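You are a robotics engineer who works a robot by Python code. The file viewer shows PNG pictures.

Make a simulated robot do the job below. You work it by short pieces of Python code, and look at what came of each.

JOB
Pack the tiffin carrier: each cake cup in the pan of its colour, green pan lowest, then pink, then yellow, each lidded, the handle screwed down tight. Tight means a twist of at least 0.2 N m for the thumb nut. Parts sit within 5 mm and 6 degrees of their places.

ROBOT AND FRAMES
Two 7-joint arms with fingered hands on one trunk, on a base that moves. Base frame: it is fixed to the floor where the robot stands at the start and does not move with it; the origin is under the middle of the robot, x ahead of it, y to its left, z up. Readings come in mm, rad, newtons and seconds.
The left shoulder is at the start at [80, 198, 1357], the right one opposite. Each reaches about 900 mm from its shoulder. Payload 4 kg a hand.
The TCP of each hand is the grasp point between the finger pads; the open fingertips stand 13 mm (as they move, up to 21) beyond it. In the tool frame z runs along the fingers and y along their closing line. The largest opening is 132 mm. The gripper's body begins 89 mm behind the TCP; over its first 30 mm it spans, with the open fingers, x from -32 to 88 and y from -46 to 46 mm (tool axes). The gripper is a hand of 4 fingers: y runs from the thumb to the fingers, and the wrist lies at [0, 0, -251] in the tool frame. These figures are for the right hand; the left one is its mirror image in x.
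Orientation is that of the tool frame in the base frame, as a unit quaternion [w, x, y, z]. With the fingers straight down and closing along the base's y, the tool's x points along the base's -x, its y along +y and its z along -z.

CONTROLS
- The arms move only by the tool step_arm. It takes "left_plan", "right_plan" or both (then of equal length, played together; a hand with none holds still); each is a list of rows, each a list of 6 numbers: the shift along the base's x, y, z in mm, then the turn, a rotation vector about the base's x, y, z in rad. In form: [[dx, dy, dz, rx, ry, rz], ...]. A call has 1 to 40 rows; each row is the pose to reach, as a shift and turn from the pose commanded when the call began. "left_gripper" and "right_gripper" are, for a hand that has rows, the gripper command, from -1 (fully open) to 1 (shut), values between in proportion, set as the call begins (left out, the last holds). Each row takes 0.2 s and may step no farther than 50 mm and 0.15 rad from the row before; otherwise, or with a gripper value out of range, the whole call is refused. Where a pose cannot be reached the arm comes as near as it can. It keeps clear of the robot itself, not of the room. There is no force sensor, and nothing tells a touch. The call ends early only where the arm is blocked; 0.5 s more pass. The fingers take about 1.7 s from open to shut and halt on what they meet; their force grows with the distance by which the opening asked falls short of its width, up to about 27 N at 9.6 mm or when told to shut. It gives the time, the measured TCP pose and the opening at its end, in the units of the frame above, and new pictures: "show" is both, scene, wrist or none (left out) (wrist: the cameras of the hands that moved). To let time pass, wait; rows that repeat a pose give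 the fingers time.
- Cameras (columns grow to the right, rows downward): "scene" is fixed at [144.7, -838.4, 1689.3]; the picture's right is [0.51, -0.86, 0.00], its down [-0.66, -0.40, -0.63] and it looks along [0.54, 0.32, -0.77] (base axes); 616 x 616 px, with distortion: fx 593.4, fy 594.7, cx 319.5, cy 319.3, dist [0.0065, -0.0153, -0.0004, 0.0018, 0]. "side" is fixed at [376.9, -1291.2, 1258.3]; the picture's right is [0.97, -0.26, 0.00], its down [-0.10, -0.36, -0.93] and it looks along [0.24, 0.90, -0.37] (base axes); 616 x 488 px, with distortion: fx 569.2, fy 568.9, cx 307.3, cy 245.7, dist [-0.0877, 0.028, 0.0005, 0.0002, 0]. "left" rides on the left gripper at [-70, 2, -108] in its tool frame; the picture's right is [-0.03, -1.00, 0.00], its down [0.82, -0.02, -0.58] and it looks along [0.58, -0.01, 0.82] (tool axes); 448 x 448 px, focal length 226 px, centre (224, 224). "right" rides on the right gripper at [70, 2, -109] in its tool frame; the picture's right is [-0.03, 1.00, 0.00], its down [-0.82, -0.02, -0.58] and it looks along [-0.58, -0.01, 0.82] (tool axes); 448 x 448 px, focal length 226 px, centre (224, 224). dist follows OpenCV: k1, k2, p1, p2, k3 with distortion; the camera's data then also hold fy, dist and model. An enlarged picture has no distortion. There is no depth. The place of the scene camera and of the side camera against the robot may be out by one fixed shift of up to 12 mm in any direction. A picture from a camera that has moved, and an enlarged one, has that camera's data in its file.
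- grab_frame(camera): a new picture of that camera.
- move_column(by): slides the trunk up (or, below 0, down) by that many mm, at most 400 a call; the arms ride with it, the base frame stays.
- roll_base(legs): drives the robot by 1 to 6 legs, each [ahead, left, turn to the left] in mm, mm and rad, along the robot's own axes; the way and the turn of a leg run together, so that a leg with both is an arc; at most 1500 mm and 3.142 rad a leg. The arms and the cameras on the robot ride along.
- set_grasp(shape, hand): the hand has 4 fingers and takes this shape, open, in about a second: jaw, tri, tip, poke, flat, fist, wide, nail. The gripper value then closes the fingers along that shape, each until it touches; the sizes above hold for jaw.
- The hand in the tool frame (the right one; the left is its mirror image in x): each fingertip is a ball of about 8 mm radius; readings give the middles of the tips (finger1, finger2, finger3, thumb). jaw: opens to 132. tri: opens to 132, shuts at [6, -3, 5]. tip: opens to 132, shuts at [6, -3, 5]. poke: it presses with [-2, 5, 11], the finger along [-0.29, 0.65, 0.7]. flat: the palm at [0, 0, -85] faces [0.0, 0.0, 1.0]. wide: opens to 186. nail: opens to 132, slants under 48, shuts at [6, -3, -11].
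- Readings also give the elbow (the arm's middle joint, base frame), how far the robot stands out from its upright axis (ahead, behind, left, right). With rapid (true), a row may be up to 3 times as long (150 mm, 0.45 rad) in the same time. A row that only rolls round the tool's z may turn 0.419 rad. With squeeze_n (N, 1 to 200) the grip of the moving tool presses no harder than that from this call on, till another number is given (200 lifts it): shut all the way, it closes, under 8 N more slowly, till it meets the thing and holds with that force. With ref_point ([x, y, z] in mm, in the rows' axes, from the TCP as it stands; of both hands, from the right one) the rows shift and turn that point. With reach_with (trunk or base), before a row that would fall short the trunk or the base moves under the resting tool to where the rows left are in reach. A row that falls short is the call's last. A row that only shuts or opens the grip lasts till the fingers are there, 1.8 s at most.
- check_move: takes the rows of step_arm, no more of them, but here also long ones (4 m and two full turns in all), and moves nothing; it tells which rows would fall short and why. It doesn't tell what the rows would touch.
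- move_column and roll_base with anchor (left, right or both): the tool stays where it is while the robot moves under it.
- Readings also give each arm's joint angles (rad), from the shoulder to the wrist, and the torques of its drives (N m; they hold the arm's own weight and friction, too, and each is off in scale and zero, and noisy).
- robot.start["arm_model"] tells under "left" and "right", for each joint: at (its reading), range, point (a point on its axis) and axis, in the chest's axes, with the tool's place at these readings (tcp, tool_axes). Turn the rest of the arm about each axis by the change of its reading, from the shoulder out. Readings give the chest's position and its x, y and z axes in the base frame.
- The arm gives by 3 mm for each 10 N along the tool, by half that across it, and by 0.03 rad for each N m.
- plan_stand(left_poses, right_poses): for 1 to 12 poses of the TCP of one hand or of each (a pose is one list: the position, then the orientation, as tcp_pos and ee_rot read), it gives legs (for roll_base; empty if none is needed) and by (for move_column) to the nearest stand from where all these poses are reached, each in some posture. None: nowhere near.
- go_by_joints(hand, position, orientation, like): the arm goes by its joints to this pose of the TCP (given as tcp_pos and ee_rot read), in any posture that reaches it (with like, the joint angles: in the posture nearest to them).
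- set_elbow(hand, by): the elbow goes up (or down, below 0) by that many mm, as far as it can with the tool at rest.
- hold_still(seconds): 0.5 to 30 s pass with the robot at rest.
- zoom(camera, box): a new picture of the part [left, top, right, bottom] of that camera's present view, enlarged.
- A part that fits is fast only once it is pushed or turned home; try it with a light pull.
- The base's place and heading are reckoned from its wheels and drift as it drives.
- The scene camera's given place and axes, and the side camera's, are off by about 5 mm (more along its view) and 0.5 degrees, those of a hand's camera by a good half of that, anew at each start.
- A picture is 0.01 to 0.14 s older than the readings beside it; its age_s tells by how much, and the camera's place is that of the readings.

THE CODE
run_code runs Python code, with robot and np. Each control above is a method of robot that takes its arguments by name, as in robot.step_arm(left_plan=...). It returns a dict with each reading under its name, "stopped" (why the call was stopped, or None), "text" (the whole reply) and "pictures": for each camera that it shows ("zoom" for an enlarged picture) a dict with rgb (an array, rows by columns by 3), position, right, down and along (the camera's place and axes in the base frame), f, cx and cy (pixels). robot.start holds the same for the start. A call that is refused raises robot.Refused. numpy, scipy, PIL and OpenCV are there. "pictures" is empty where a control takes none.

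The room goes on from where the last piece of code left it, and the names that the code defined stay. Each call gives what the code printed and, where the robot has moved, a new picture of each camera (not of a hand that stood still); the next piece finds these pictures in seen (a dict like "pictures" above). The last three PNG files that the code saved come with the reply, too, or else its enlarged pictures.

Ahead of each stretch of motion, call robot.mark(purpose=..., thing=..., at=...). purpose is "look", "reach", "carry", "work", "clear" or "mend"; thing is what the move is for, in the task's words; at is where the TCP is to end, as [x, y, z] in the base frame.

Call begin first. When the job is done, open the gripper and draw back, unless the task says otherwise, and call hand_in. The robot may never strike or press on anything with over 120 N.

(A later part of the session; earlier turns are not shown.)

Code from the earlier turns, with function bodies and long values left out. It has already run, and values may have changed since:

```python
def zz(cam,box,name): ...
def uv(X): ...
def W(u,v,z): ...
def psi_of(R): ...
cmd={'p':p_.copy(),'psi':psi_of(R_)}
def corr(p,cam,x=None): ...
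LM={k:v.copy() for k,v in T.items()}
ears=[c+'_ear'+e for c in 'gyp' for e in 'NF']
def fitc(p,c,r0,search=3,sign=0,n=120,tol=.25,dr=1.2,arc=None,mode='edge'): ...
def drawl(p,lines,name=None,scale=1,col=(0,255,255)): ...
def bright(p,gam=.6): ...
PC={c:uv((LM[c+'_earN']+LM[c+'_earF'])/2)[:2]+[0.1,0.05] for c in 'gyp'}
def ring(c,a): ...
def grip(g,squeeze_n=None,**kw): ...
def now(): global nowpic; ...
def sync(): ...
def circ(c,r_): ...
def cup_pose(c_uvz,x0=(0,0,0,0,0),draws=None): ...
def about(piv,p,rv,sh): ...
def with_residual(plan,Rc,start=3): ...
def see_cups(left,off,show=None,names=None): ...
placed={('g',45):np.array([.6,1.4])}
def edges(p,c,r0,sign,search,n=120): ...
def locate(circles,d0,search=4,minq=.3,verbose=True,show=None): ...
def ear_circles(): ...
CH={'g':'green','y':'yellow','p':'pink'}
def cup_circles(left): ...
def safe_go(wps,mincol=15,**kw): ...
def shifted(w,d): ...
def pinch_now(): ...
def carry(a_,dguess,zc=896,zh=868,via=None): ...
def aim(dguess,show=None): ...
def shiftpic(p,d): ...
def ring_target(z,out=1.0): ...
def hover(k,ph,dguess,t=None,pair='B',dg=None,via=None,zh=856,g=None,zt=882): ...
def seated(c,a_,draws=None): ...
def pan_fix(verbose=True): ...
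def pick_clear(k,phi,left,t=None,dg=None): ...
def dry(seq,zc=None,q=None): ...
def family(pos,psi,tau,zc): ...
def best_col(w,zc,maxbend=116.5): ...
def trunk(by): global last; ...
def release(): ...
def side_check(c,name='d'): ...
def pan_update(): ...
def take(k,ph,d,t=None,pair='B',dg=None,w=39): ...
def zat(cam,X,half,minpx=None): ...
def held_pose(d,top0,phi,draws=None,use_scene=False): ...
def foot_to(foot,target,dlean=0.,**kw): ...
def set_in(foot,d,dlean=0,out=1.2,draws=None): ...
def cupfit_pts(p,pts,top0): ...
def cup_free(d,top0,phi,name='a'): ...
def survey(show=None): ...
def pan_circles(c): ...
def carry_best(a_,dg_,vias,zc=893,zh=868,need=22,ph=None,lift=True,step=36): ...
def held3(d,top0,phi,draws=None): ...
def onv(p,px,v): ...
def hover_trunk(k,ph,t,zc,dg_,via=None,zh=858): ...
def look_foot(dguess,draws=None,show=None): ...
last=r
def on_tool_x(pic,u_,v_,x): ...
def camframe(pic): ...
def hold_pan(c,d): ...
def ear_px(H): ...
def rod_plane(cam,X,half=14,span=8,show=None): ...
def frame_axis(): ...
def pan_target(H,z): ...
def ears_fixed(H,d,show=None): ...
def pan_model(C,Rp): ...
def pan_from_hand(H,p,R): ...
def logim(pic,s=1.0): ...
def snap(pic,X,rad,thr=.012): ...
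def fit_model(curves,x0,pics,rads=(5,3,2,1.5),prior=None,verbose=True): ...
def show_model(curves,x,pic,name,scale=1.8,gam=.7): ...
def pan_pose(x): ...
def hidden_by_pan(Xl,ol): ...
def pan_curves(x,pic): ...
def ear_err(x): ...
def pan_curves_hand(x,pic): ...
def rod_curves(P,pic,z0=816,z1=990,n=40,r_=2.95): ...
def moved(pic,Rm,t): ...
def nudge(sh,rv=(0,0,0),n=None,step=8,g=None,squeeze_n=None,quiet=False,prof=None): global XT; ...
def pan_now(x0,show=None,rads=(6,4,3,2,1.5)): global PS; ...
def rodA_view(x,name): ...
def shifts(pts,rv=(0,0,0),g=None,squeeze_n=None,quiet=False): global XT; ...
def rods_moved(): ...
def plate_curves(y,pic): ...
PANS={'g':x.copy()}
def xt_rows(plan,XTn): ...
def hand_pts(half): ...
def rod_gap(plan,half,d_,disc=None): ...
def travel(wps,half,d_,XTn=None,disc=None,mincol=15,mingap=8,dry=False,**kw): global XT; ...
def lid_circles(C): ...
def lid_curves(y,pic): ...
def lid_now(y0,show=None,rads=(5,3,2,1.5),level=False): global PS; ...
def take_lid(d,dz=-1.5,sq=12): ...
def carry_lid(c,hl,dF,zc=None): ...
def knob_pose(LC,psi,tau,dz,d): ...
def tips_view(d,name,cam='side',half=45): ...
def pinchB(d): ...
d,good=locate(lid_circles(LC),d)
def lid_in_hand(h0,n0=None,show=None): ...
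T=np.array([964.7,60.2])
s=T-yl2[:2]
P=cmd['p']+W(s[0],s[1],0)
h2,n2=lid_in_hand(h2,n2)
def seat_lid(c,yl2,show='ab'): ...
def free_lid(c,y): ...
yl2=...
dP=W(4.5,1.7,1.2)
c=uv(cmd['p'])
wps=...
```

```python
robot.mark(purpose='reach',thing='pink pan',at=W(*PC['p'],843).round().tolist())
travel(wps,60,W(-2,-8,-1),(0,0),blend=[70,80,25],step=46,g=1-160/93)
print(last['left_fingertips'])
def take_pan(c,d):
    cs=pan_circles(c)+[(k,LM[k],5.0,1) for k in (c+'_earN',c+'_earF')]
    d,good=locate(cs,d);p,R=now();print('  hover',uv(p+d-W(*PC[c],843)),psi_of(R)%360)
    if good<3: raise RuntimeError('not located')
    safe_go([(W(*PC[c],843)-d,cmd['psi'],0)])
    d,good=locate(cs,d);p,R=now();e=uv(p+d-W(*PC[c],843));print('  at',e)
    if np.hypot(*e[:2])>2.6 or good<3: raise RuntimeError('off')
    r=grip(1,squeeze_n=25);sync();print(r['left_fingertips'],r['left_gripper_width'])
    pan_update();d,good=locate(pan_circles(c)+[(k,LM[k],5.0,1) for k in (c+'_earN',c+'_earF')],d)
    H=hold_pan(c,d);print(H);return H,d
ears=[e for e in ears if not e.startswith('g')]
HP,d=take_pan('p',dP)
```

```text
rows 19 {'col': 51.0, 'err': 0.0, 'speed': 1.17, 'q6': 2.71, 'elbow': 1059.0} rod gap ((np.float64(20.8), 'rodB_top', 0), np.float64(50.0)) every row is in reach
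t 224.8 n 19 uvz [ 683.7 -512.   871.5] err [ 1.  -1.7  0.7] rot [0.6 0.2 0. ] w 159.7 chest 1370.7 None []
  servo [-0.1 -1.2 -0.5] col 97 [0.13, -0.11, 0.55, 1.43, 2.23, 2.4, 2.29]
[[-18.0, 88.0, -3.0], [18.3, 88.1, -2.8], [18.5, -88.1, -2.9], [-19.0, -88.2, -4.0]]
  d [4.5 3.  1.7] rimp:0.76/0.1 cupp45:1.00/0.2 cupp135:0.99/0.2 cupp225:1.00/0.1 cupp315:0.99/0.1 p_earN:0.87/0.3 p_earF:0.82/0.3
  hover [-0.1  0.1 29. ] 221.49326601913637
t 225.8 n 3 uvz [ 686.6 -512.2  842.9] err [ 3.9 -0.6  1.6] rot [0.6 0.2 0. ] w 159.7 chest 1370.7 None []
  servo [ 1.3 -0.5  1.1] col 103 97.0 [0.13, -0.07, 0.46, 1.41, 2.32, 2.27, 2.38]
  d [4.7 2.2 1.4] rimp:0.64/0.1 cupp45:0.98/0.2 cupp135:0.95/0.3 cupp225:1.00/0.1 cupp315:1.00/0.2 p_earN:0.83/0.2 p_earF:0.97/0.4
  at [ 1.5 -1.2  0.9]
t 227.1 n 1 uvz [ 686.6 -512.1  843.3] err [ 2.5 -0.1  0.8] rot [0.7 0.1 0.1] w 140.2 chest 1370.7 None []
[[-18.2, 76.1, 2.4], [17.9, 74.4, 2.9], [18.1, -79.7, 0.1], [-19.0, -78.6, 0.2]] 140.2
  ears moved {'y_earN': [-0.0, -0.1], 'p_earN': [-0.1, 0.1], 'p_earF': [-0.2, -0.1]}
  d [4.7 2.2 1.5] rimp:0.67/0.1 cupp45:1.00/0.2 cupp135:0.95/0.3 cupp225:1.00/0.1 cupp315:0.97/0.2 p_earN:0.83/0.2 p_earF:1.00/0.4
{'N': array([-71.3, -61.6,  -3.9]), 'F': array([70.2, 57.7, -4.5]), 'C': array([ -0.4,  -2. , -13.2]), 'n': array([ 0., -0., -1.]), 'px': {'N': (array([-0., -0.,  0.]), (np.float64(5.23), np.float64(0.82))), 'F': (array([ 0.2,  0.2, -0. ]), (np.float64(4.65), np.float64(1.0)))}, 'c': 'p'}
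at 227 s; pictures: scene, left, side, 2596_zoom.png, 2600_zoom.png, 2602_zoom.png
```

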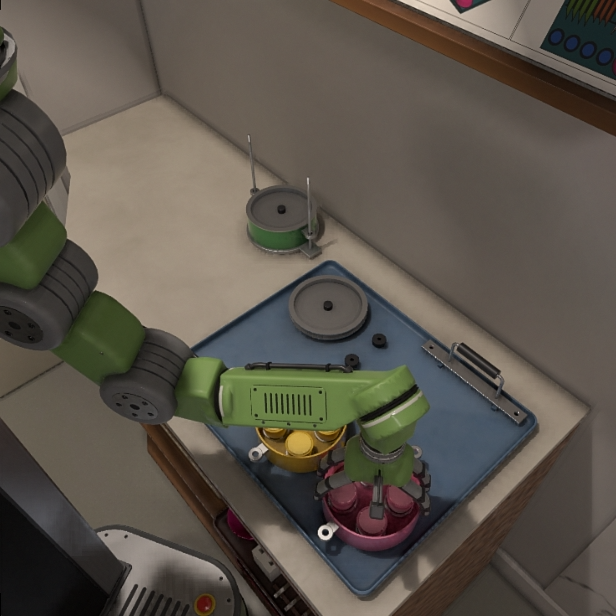

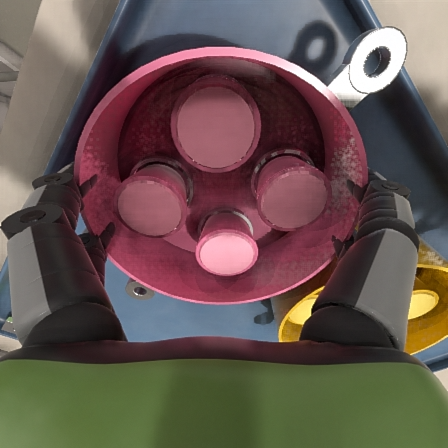

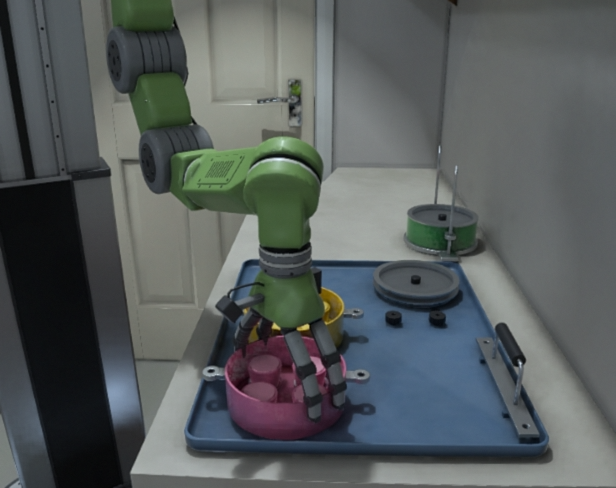

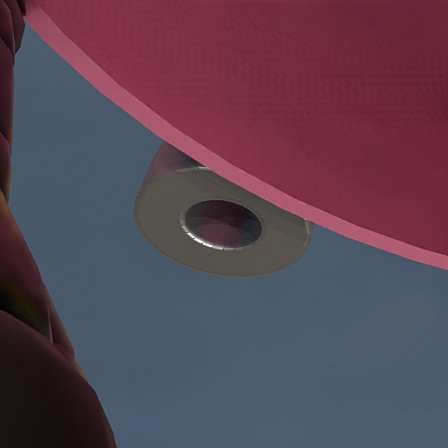

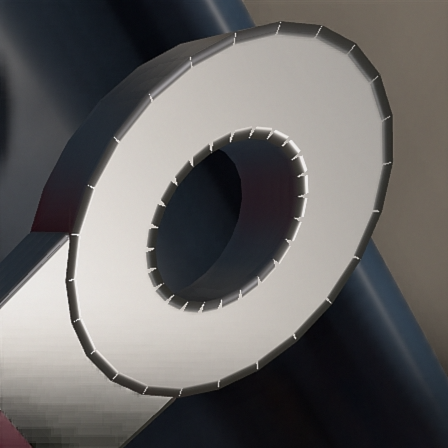

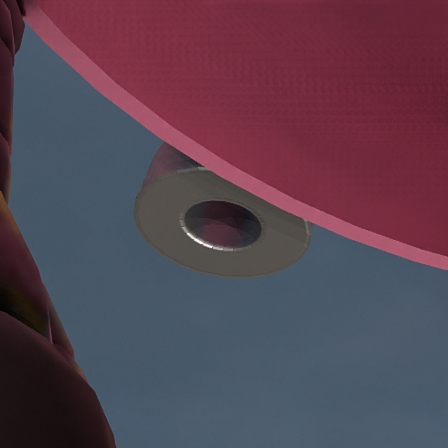

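```python
def pan_in_hand(H):
    p,R=now();C,Rp=pan_from_hand(H,p,R)
    hp=[corr(robot.zoom(camera='left',box=b)['pictures']['zoom'],'left') for b in ([270,15,410,155],[60,40,240,220],[90,190,230,330],[210,150,380,320])]
    x0=np.r_[uv(C),np.degrees(np.arctan2(*uv(Rp[:,0])[[1,0]])),np.degrees(-uv(Rp[:,2])[1]),np.degrees(uv(Rp[:,2])[0])]
    xh=fit_model(pan_curves_hand,x0,hp,rads=(9,6,4,3,2));print('  in hand, change',(xh-x0).round(2).tolist())
    C,Rp=pan_pose(xh);H2=dict(H);H2['n']=R.T@Rp[:,2];H2['C']=R.T@(C-p)
    for k,s in (('N',1),('F',-1)): H2[k]=R.T@(C+Rp@[s*92.5,0,-9]-p)
    return H2,xh-x0
robot.mark(purpose='carry',thing='pink pan',at=W(964.8,61,904).round().tolist())
r=safe_go([(cmd['p']+[0,0,14],cmd['psi'],0)],slow_start=(10,6));print(r['left_fingertips'])
HP,ch=pan_in_hand(HP)
dFl=W(-1.1,-6.7,-4.5)
def pan_way(H,vias):
    Pt,psiF=pan_target(H,0);Pt[2]=1016.8+H['C'][2];Pt=Pt-dFl-W(1.2,.8,0);t=uv(Pt);c=uv(cmd['p']);ps=cmd['psi']
    return [(W(c[0]+4,c[1]+2,905),ps,0)]+[(W(*v[:3]),ps+(psiF-ps)*v[3],0) for v in vias]+[(W(855,t[1]-3,t[2]+10),psiF,0),(W(t[0]-18,t[1]-.3,t[2]+8),psiF,0),(Pt,psiF,0)]
wps=pan_way(HP,[(795,-400,930,.2),(800,-40,1000,.85)])
kw=dict(disc=(74,-13,38),step=40,blend=[30,80,70,35,10],slow_end=(25,9))
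travel(wps,78,dFl,(.6,-.2),dry=True,**kw)
```

```text
t 228.2 n 3 uvz [ 685.1 -512.7  856.7] err [ 1.2 -0.8 -0.1] rot [0.5 0.1 0.1] w 136.6 chest 1370.6 None []
  servo [-0.2  0.2 -0.7] col 100 99.0 [0.13, -0.09, 0.5, 1.42, 2.28, 2.33, 2.34]
[[-18.2, 76.1, 2.4], [17.9, 74.4, 2.9], [18.1, -79.7, 0.1], [-19.3, -80.6, 0.5]]
  fit n 567 inl 0.7
  in hand, change [0.15, -0.16, -0.12, 0.03, 0.13, -0.07]
  rows 24 {'col': 35.0, 'err': 0.0, 'speed': 1.08, 'q6': 2.59, 'elbow': 1066.0} rod gap ((np.float64(12.9), 'rodB_top', 23), np.float64(25.8)) every row is in reach
at 228 s; pictures: scene, left, side, 2609_zoom.png, 2610_zoom.png, 2611_zoom.png
```

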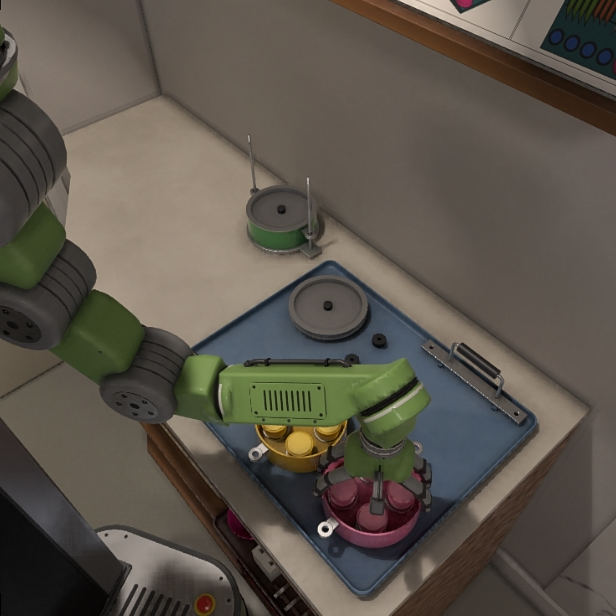

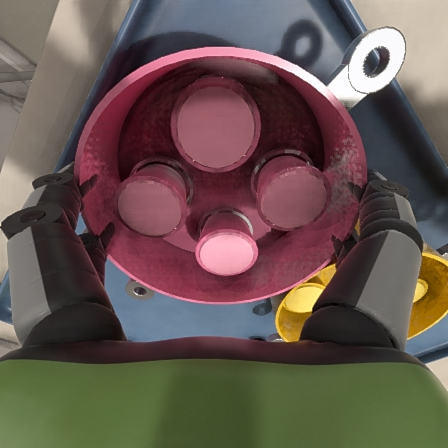

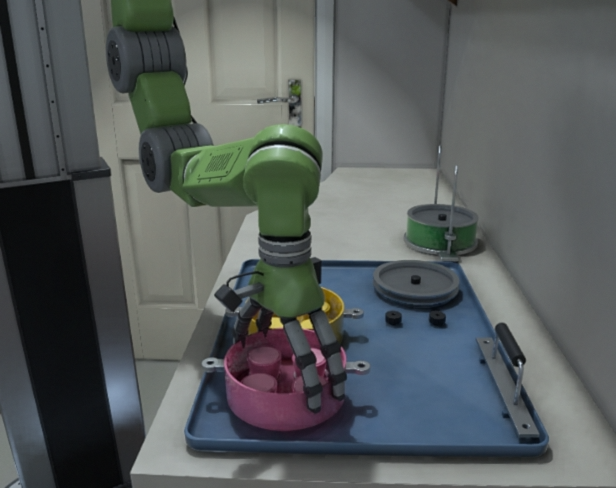

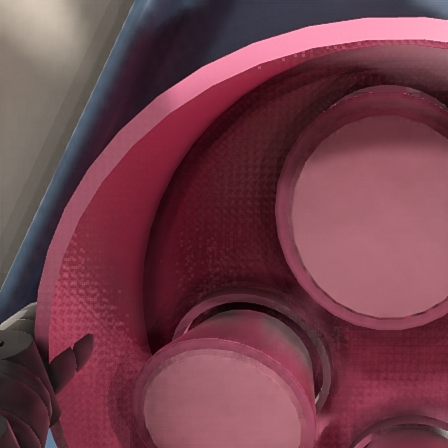

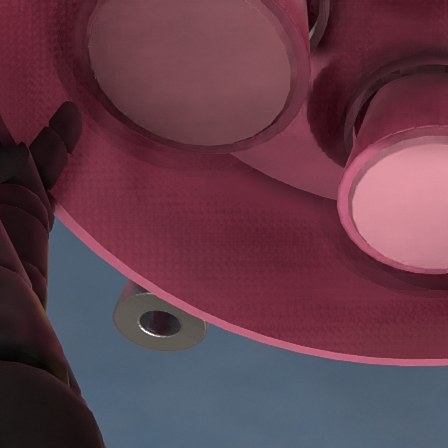

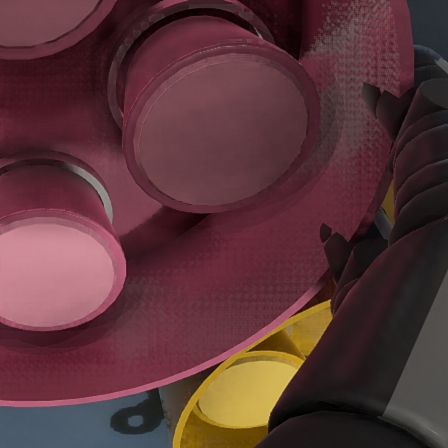

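```python
travel(wps,78,dFl,(.6,-.2),**kw);print(last['left_fingertips'])
HP,ch=pan_in_hand(HP)
p,R=now();C,Rp=pan_from_hand(HP,p+dFl,R)
x=pan_now(np.r_[uv(C),frame_axis(),0,0],'ab',rads=(9,6,4,3,2,1.5));rodA_view(x,'c')
```

```text
rows 24 {'col': 35.0, 'err': 0.0, 'speed': 1.08, 'q6': 2.59, 'elbow': 1066.0} rod gap ((np.float64(12.9), 'rodB_top', 23), np.float64(25.8)) every row is in reach
t 233.5 n 24 uvz [ 965.7   68.1 1007.5] err [ 2.   2.3 -0.7] rot [ 0.9 -0.2 -0. ] w 131.2 chest 1378.9 None []
  servo [ 1.9  2.2 -0.7] col 163 [1.52, 0.67, 0.68, 0.39, 2.39, 2.14, -0.5]
[[-18.2, 76.7, 2.1], [18.4, 76.4, 3.3], [18.0, -78.6, 1.6], [-18.4, -79.2, 2.1]]
  fit n 563 inl 0.69
  in hand, change [-0.17, -0.77, -0.6, -0.35, -0.05, 0.75]
  fit n 741 inl 0.67
  pan [964.26, 61.57, 1016.68, 90.7, -0.08, 1.23] ears less rods [[-0.3, 0.7, 5.3], [-1.6, -0.4, 5.5]]
at 233 s; pictures: scene, left, side, a.png, b.png, c.png
```

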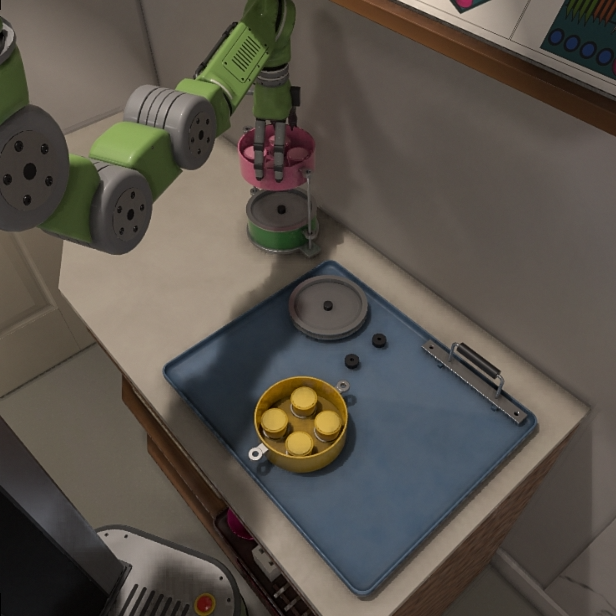

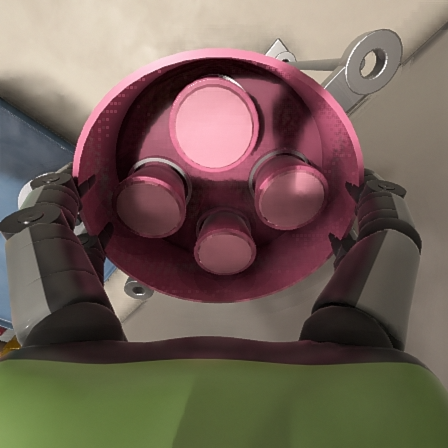

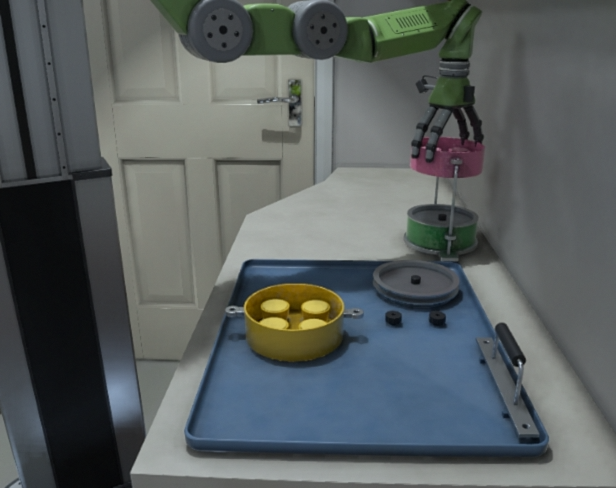

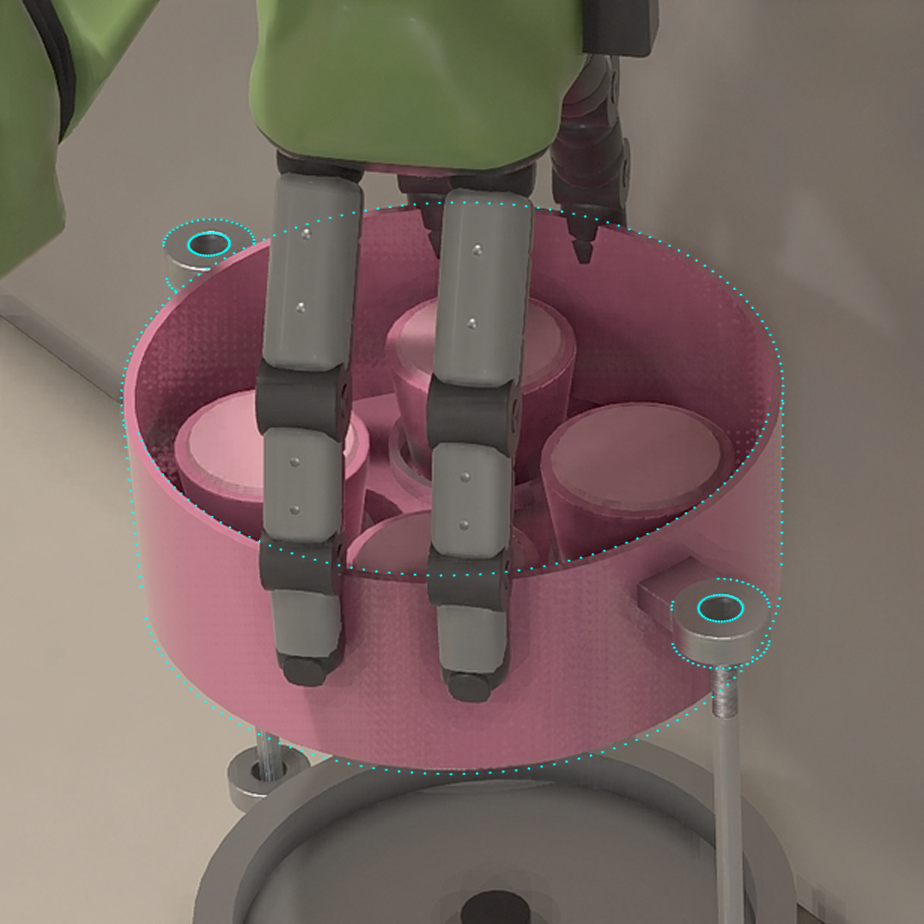

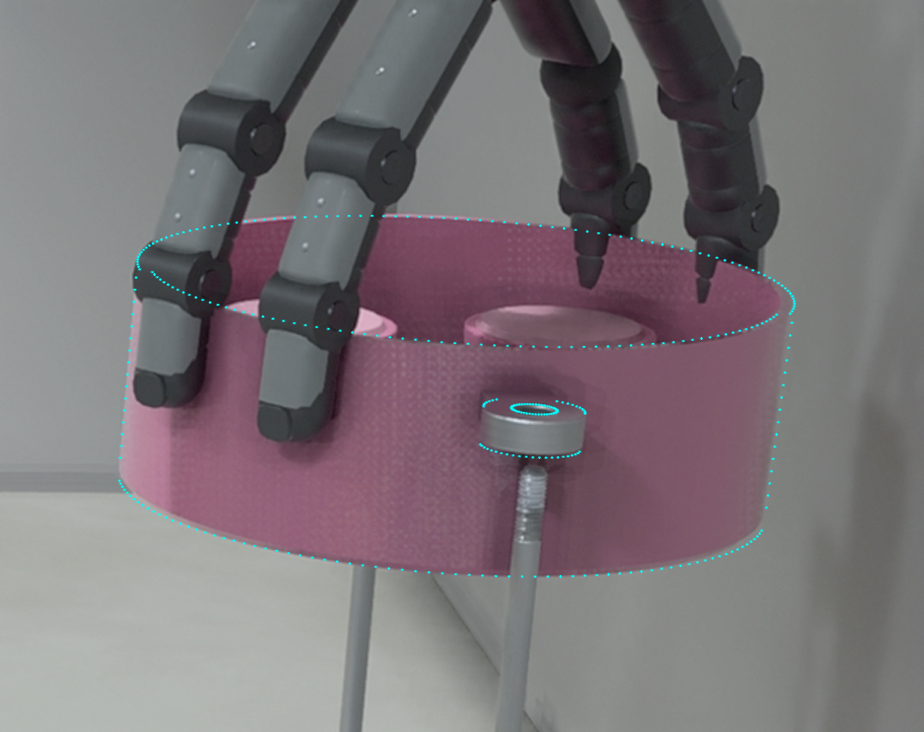

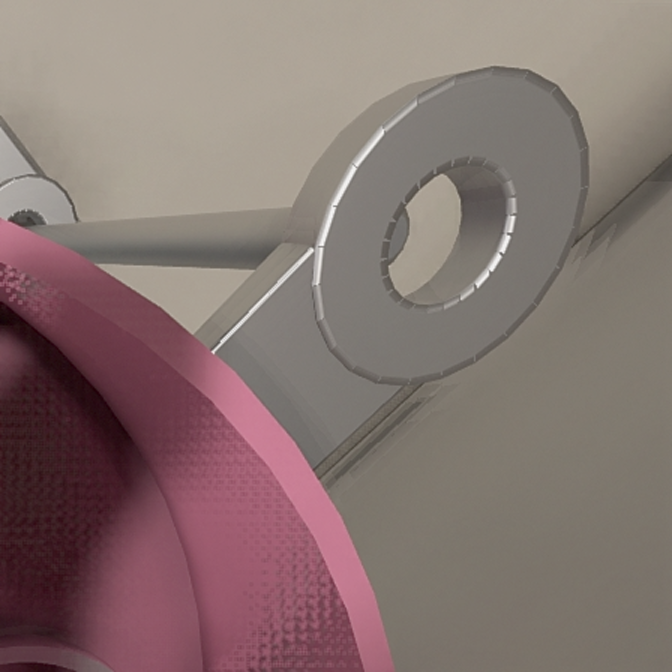

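```python
def thread(x,bias=(.7,.4)):
    m=ear_err(x).mean(0);s=(-m[0]+bias[0],-m[1]+bias[1]);dz=-(m[2]+11)
    shifts([(s[0],s[1],dz*f) for f in (.06,.18,.35,.62,1)],(np.clip(-(x[4]+.2)*.8,-1,1),np.clip(-(x[5]-.2)*.8,-1,1),frame_axis()-x[3]))
    x=pan_now(np.r_[x[:3]+[-m[0],-m[1],dz],frame_axis(),0,0],'ab');rodA_view(x,'c');return x
x=thread(x);HP,ch=pan_in_hand(HP)
```

```text
t 235.0 n 5 uvz [969.3  67.1 991.4] err [ 2.  -1.1  0.2] rot [ 0.5 -1.5  0.1] w 131.2 chest 1379.0 None []
  servo [0.4 1.4 0. ] [0.48, 19.95, 13.61, 8.02, -0.16, 0.14, 0.03]
  fit n 750 inl 0.64
  pan [966.23, 61.36, 1001.75, 91.13, -0.49, 0.17] ears less rods [[1.3, 0.4, -10.3], [1.4, -0.7, -8.8]]
  fit n 566 inl 0.7
  in hand, change [0.02, 0.03, -0.09, 0.08, -0.12, -0.02]
at 235 s; pictures: scene, left, side, a.png, b.png, c.png
```

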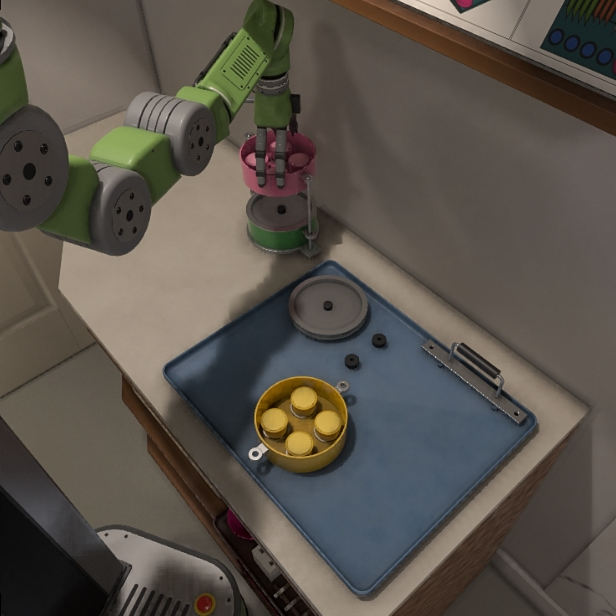

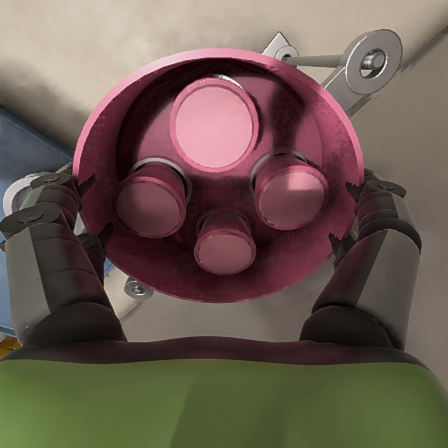

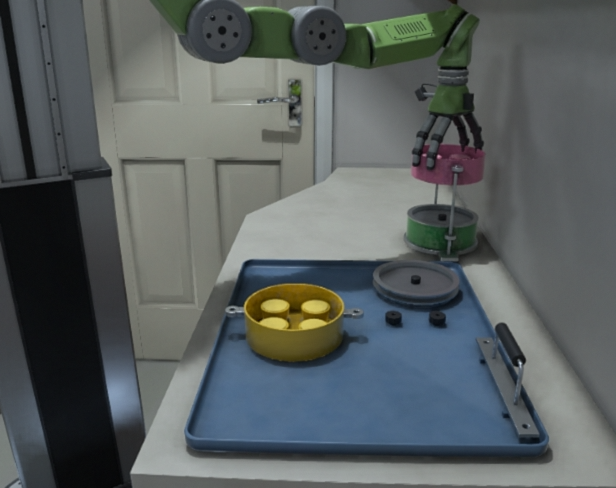

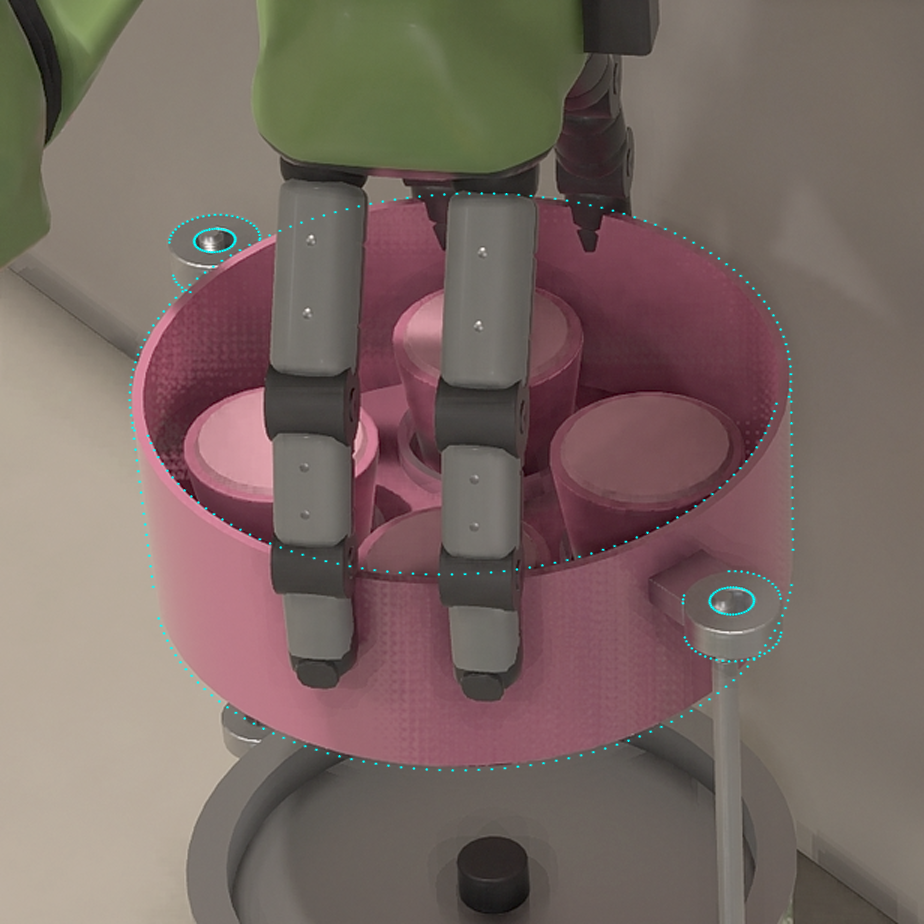

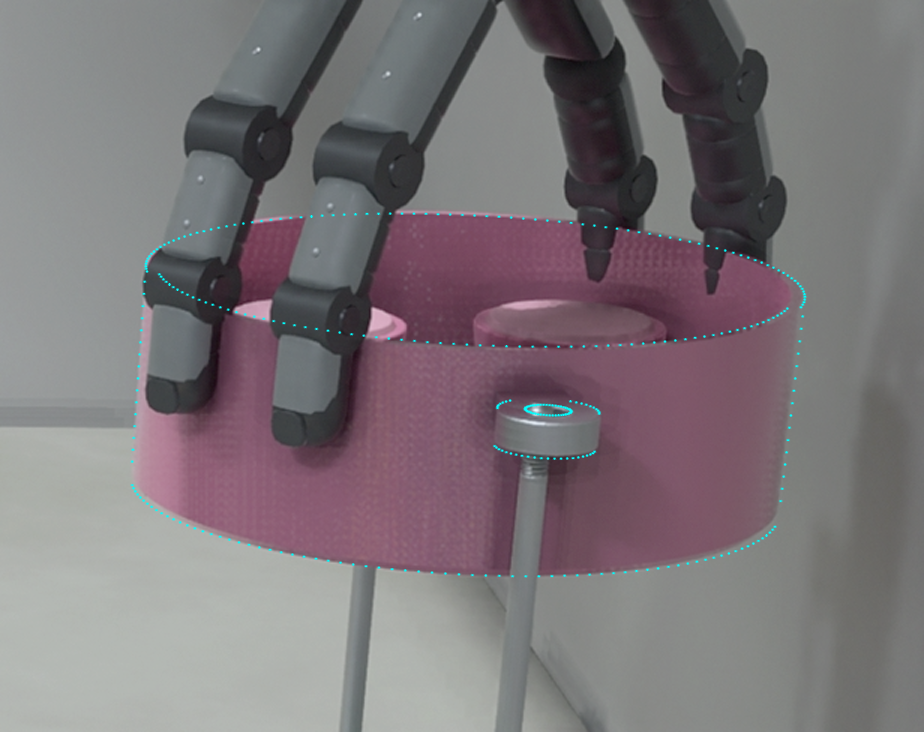

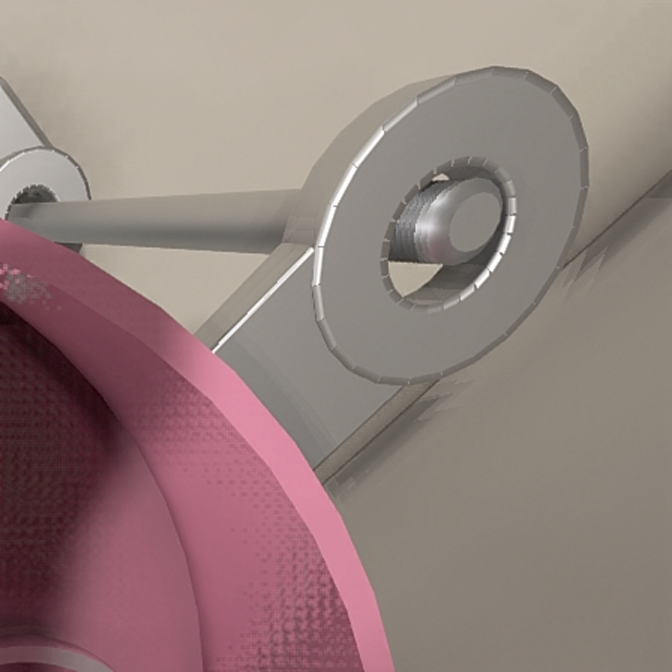

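```python
def seat_pan(c,x,zr,usetrunk=True):
    global HP
    if usetrunk:
        dz=zr+8-x[2];trunk(dz)
        x=pan_now(np.r_[x[:3]+[0,0,dz],frame_axis(),x[4:]]);HP,ch=pan_in_hand(HP)
    s=np.array([964.8,60.8])-x[:2];dz=zr-x[2]-.5;prof=(.38,.68,.9,1) if abs(dz)<14 else (.15,.38,.62,.8,.93,1)
    shifts([(s[0],s[1],dz*f) for f in prof],(np.clip(-(x[4]+.3)*.8,-1,1),np.clip(-(x[5]-.3)*.8,-1,1),0))
    x=pan_now(np.r_[964.8,60.8,zr,frame_axis(),-.3,.3],'ab',rads=(4,3,2,1.5));HP,ch=pan_in_hand(HP);return x
def free_pan(c,x):
    robot.mark(purpose='clear',thing=CH[c]+' pan',at=(cmd['p']+[0,0,40]).round().tolist())
    r=grip(1-160/93);sync();print(r['left_fingertips'])
    x=pan_now(x,'ab',rads=(4,3,2,1.5));PANS[c]=x.copy();return x
x=seat_pan('p',x,917.0)
if abs(x[2]-917)<1.1: x=free_pan('p',x)
```

```text
trunk 1304.0 None [  0.1  -0.4 -76.2] [-712.0, 128.0]
  fit n 680 inl 0.61
  pan [965.29, 59.62, 926.85, 91.09, -0.85, -0.92] ears less rods [[0.8, -1.5, -85.9], [0.7, -2.6, -83.1]]
  fit n 530 inl 0.57
  in hand, change [-0.88, -0.79, -0.64, -0.03, -0.26, -1.35]
t 237.7 n 4 uvz [966.6  68.1 906.9] err [-0.7 -2.2  2.3] rot [ 1.5 -0.6 -0. ] w 135.4 chest 1304.5 None []
  servo [-0.6 -0.7  1.6] [0.85, 19.13, 12.94, 7.52, -0.19, 0.03, 0.09]
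  fit n 735 inl 0.67
  pan [964.75, 60.71, 916.89, 90.94, -0.32, -0.07] ears less rods [[0.2, -0.2, -94.9], [-0.3, -1.3, -93.9]]
  fit n 546 inl 0.7
  in hand, change [0.4, 0.33, 0.75, -0.22, -0.96, 0.78]
t 239.8 n 1 uvz [966.2  67.2 906.3] err [-0.5 -2.5  0.1] rot [ 1.3 -0.6  0.1] w 160.2 chest 1304.4 None []
[[-18.1, 88.9, -3.6], [17.6, 88.3, -3.5], [18.0, -88.1, -4.2], [-19.5, -87.7, -3.9]]
  fit n 751 inl 0.67
  pan [964.97, 61.34, 916.94, 90.87, -0.48, 0.06] ears less rods [[0.5, 0.4, -95.1], [-0.3, -0.7, -93.6]]
at 240 s; pictures: scene, right, left, side, a.png, b.png
```

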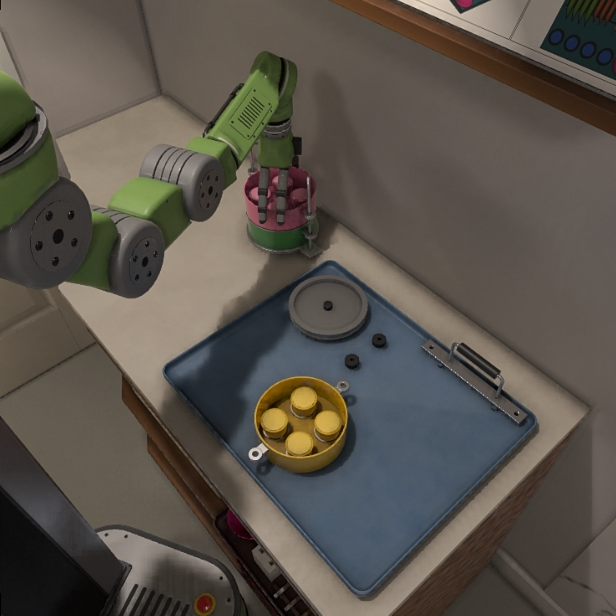

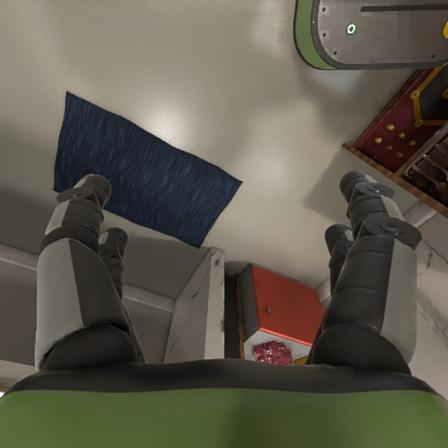

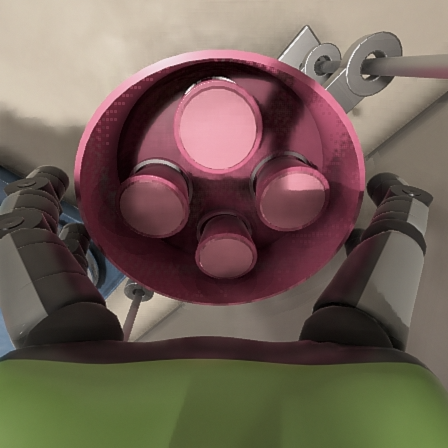

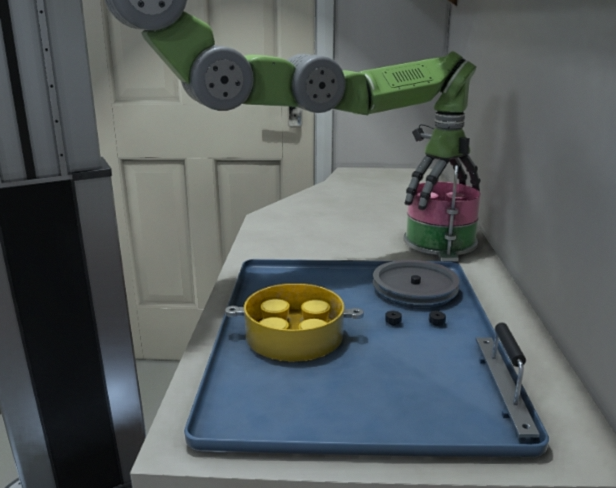

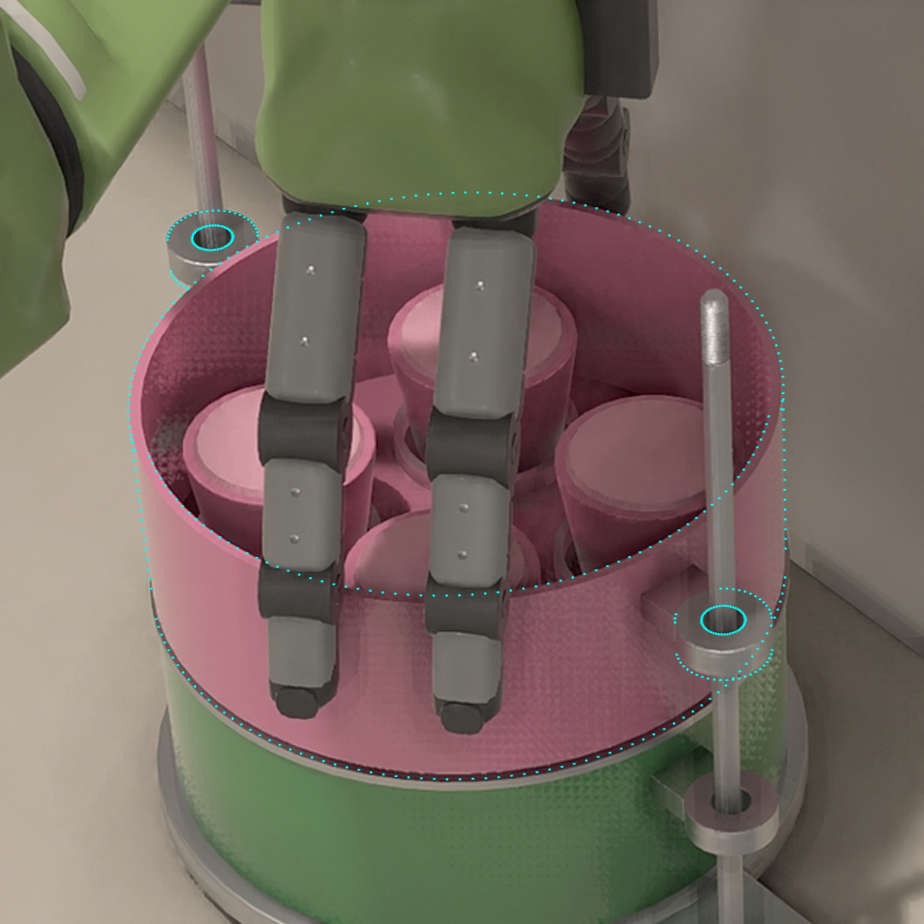

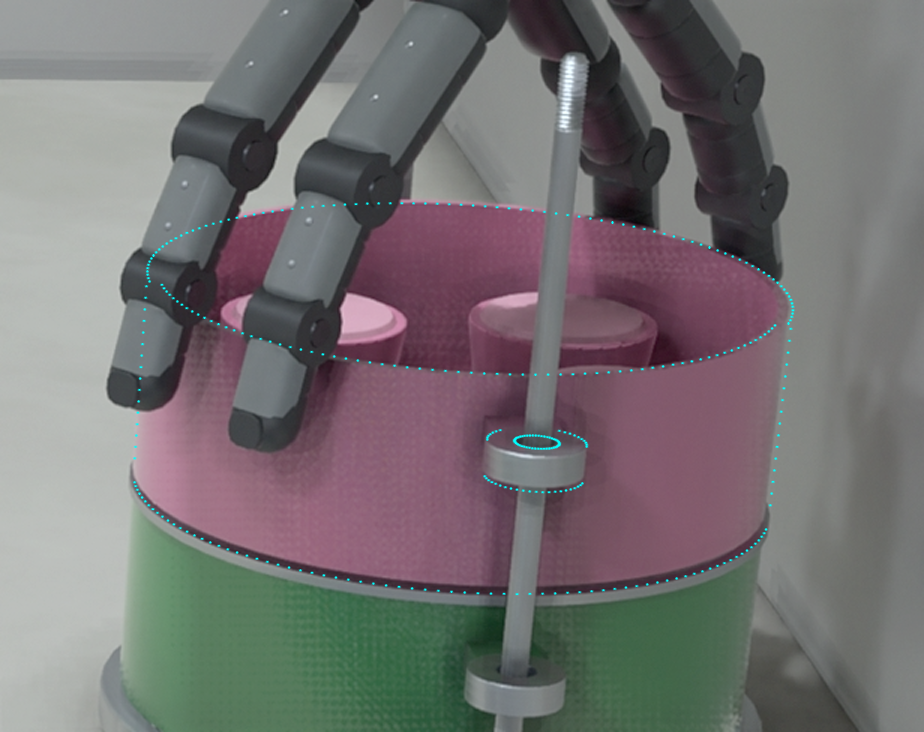

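```python
def cups_check(c,x,name='a'):
    H,_=pan_in_hand(HP);p,R=now();C,Rp=pan_from_hand(H,p,R);rr=np.linalg.norm(ring(c,45)-PC[c]);L=[]
    for a_ in (45,135,225,315):
        X=C+Rp@[rr*np.cos(np.radians(a_+180)),rr*np.sin(np.radians(a_+180)),-16.4];pic=corr(zat('left',X,32),'left');o=fitc(pic,X,18.65,search=4,sign=-1,dr=.7,tol=.25)
        print('  cup',a_,None if o is None else ((Rp.T@(o[0]-X))[:2].round(1),round(o[1],2),round(o[2],2)),'was',placed[(c,a_)].round(1)*-1);L.append(circ(X,18.65))
    pic=corr(robot.zoom(camera='left',box=[90,50,350,310])['pictures']['zoom'],'left');drawl(bright(pic,.7),L,name,2)
cups_check('p',x)
```

```text
  fit n 550 inl 0.74
  in hand, change [1.14, 0.64, 0.34, -0.05, 0.52, -0.08]
  cup 45 (array([-0.2, -1.6]), np.float64(18.69), np.float64(0.92)) was [1.3 0.7]
  cup 135 (array([-1. , -1.5]), np.float64(19.88), np.float64(0.51)) was [-0.3 -1.1]
  cup 225 (array([ 0.4, -0.9]), np.float64(18.64), np.float64(1.0)) was [-0.2 -0.2]
  cup 315 (array([ 0.3, -0.5]), np.float64(18.65), np.float64(0.98)) was [-1.7  0.1]
at 240 s; pictures: a.png
```

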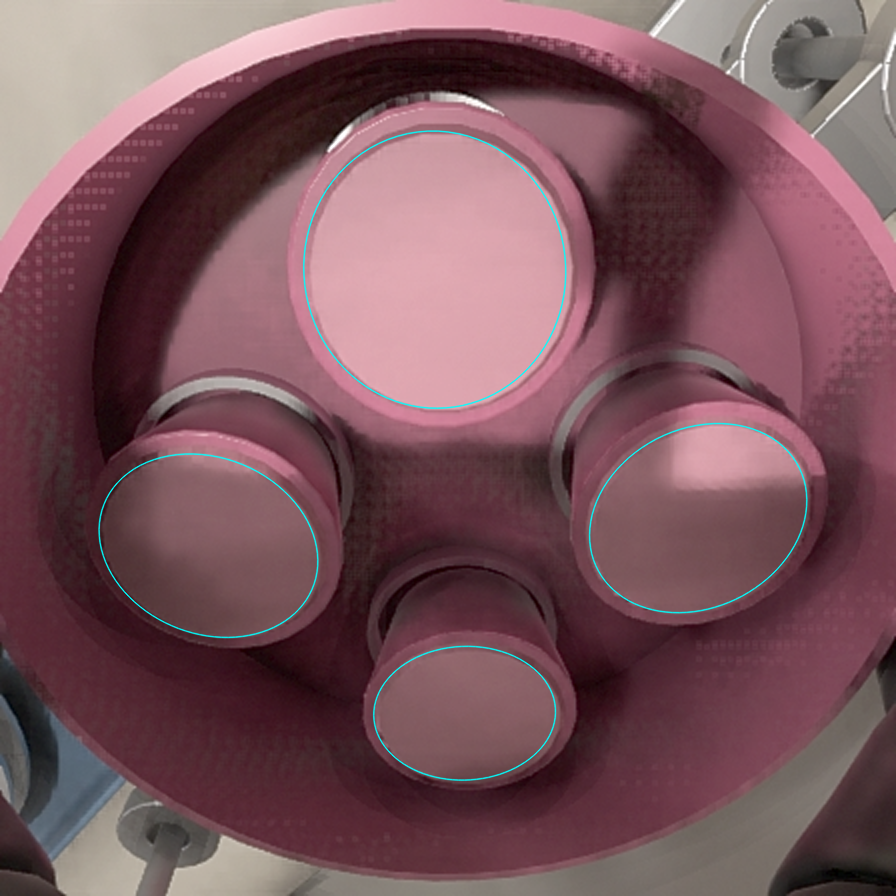

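```python
yl=lid_now(np.r_[883.8,-184.1,832.9,0,0],level=True,rads=(7,5,3,2,1.5));LC=W(*yl[:3])
dL=W(0,-4.3,.3)
def to_knob(LC,dL):
    c=uv(cmd['p']);safe_go([(cmd['p']+[0,0,36],cmd['psi'],0)])
    w=knob_pose(LC,170,5,11,dL);c=uv(cmd['p'])
    robot.mark(purpose='reach',thing='lid',at=knob_pose(LC,170,5,-2.6,0)[0].round().tolist())
    wps=[(W(868,52,c[2]+4),cmd['psi']+3,0),(W(850,-100,(c[2]+uv(w[0])[2])/2+5),158,3.5),(w[0]+W(-2,8,22),170,5),w]
    travel(wps,88,W(-2,-7.5,-2),(0,0),g=1-34/93,blend=[50,60,14],mingap=6)
    d,good=locate(lid_circles(LC),dL);e=uv(pinchB(d)-LC);print('  pinch less lid',e,last['left_fingertips']);return d
d=to_knob(LC,dL);tips_view(d,'a')
```

```text
fit n 601 inl 0.89
  lid [883.37, -183.88, 833.03, -0.15, 0.06]
t 240.9 n 3 uvz [964.3  66.  941.6] err [-1.  -2.1  1.5] rot [ 1.3 -0.5 -0. ] w 160.2 chest 1304.4 None []
  servo [-0.  -0.4  1.3] col 162 165.0 [1.52, 0.66, 0.69, 0.42, 2.37, 2.17, -0.52]
  rows 11 {'col': 83.0, 'err': 0.0, 'speed': 1.04, 'q6': 2.56, 'elbow': 1057.0} rod gap ((np.float64(15.7), 'rodA_top', 2), np.float64(21.5)) every row is in reach
t 244.3 n 11 uvz [ 866.7 -176.   848.8] err [ 0.4  0.6 -1.1] rot [ 0.5 -0.1 -0.1] w 45.6 chest 1305.4 None []
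  servo [-0.7  0.6 -0.5] col 89 [1.09, -0.08, 0.96, 0.95, 2.16, 2.46, 0.38]
  d [ 0.  -4.6  0.1] flange:0.73/0.1 dish:0.72/0.1 knob:0.93/0.5
  pinch less lid [-0.8  0.2  9.9] [[-17.3, 25.5, 5.2], [17.5, 25.5, 5.3], [18.0, -60.3, 5.3], [-19.0, -25.4, 4.8]]
at 245 s; pictures: scene, left, side, a.png
```

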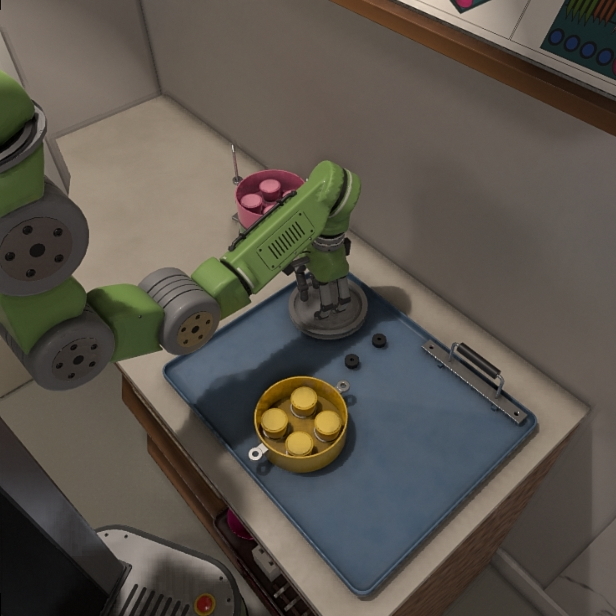

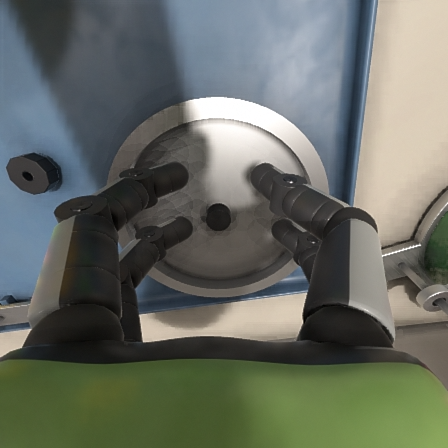

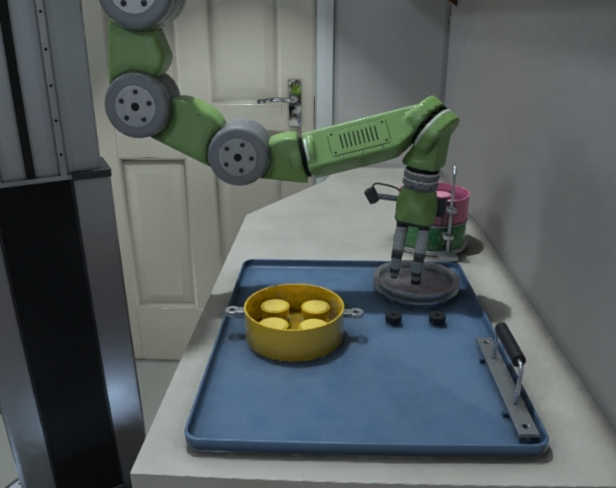

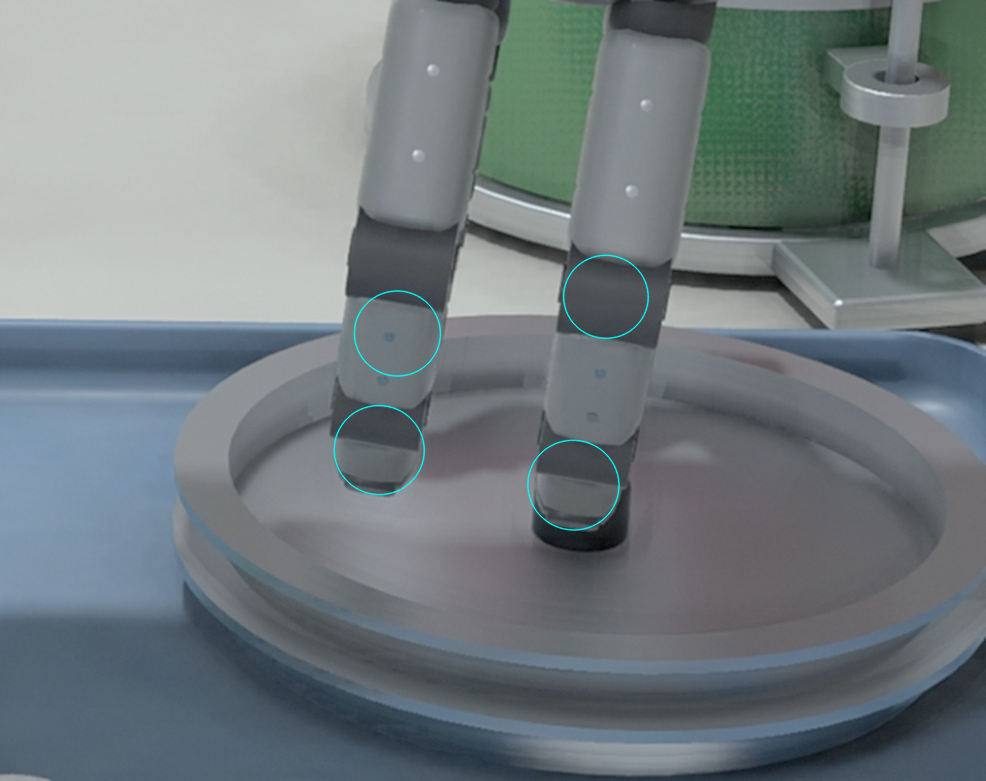

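```python
zz('scene',[205,125,335,255],'a');zz('side',[385,150,505,269],'b');zz('left',[330,160,448,330],'c')
print(last['text'])
```

```text
time_s: 244.3
left_tcp_pos: [773.7, -428.5, 848.8]
left_ee_rot: [-0.015, 0.97, -0.238, -0.041]
left_gripper_width: 45.6
left_shape: wide
left_fingertips: [[-17.3, 25.5, 5.2], [17.5, 25.5, 5.3], [18.0, -60.3, 5.3], [-19.0, -25.4, 4.8]]
left_joint angles: [1.094, -0.084, 0.958, 0.951, 2.161, 2.456, 0.382]
left_joint torques: [0.72, 11.02, 11.03, 6.65, -0.11, 0.18, 0.07]
left_elbow: [494.9, -363.7, 1060.5]
right_tcp_pos: [-214.8, -675.5, 880.1]
right_ee_rot: [-0.001, 0.624, 0.782, -0.001]
right_gripper_width: 131.9
right_shape: jaw
right_fingertips: [[19.0, 74.2, 4.6], [-18.4, 74.3, 4.7], [-17.9, -73.9, 5.0], [18.1, -74.5, 4.8]]
right_joint angles: [0.871, -0.513, 1.028, 1.504, 1.976, 2.719, -0.466]
right_joint torques: [0.6, 4.97, 15.37, 8.26, -0.02, -0.02, -0.03]
right_elbow: [-43.0, -443.7, 1029.7]
left joints allow a turn about the tool's z of: [3.665, -2.967]
trunk travel left (down, up): [-712.0, 128.0]
robot x, y, heading: [151.1, -295.9, -1.348]
stands out: [348.0, 275.0, 649.0, 526.0]
chest position: [154.2, -297.2, 1305.4]
chest axes: [[0.2226, -0.9749, -0.0011], [0.9749, 0.2226, -0.0006], [0.0008, -0.0009, 1.0]]
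at 245 s; pictures: a.png, b.png, c.png
```

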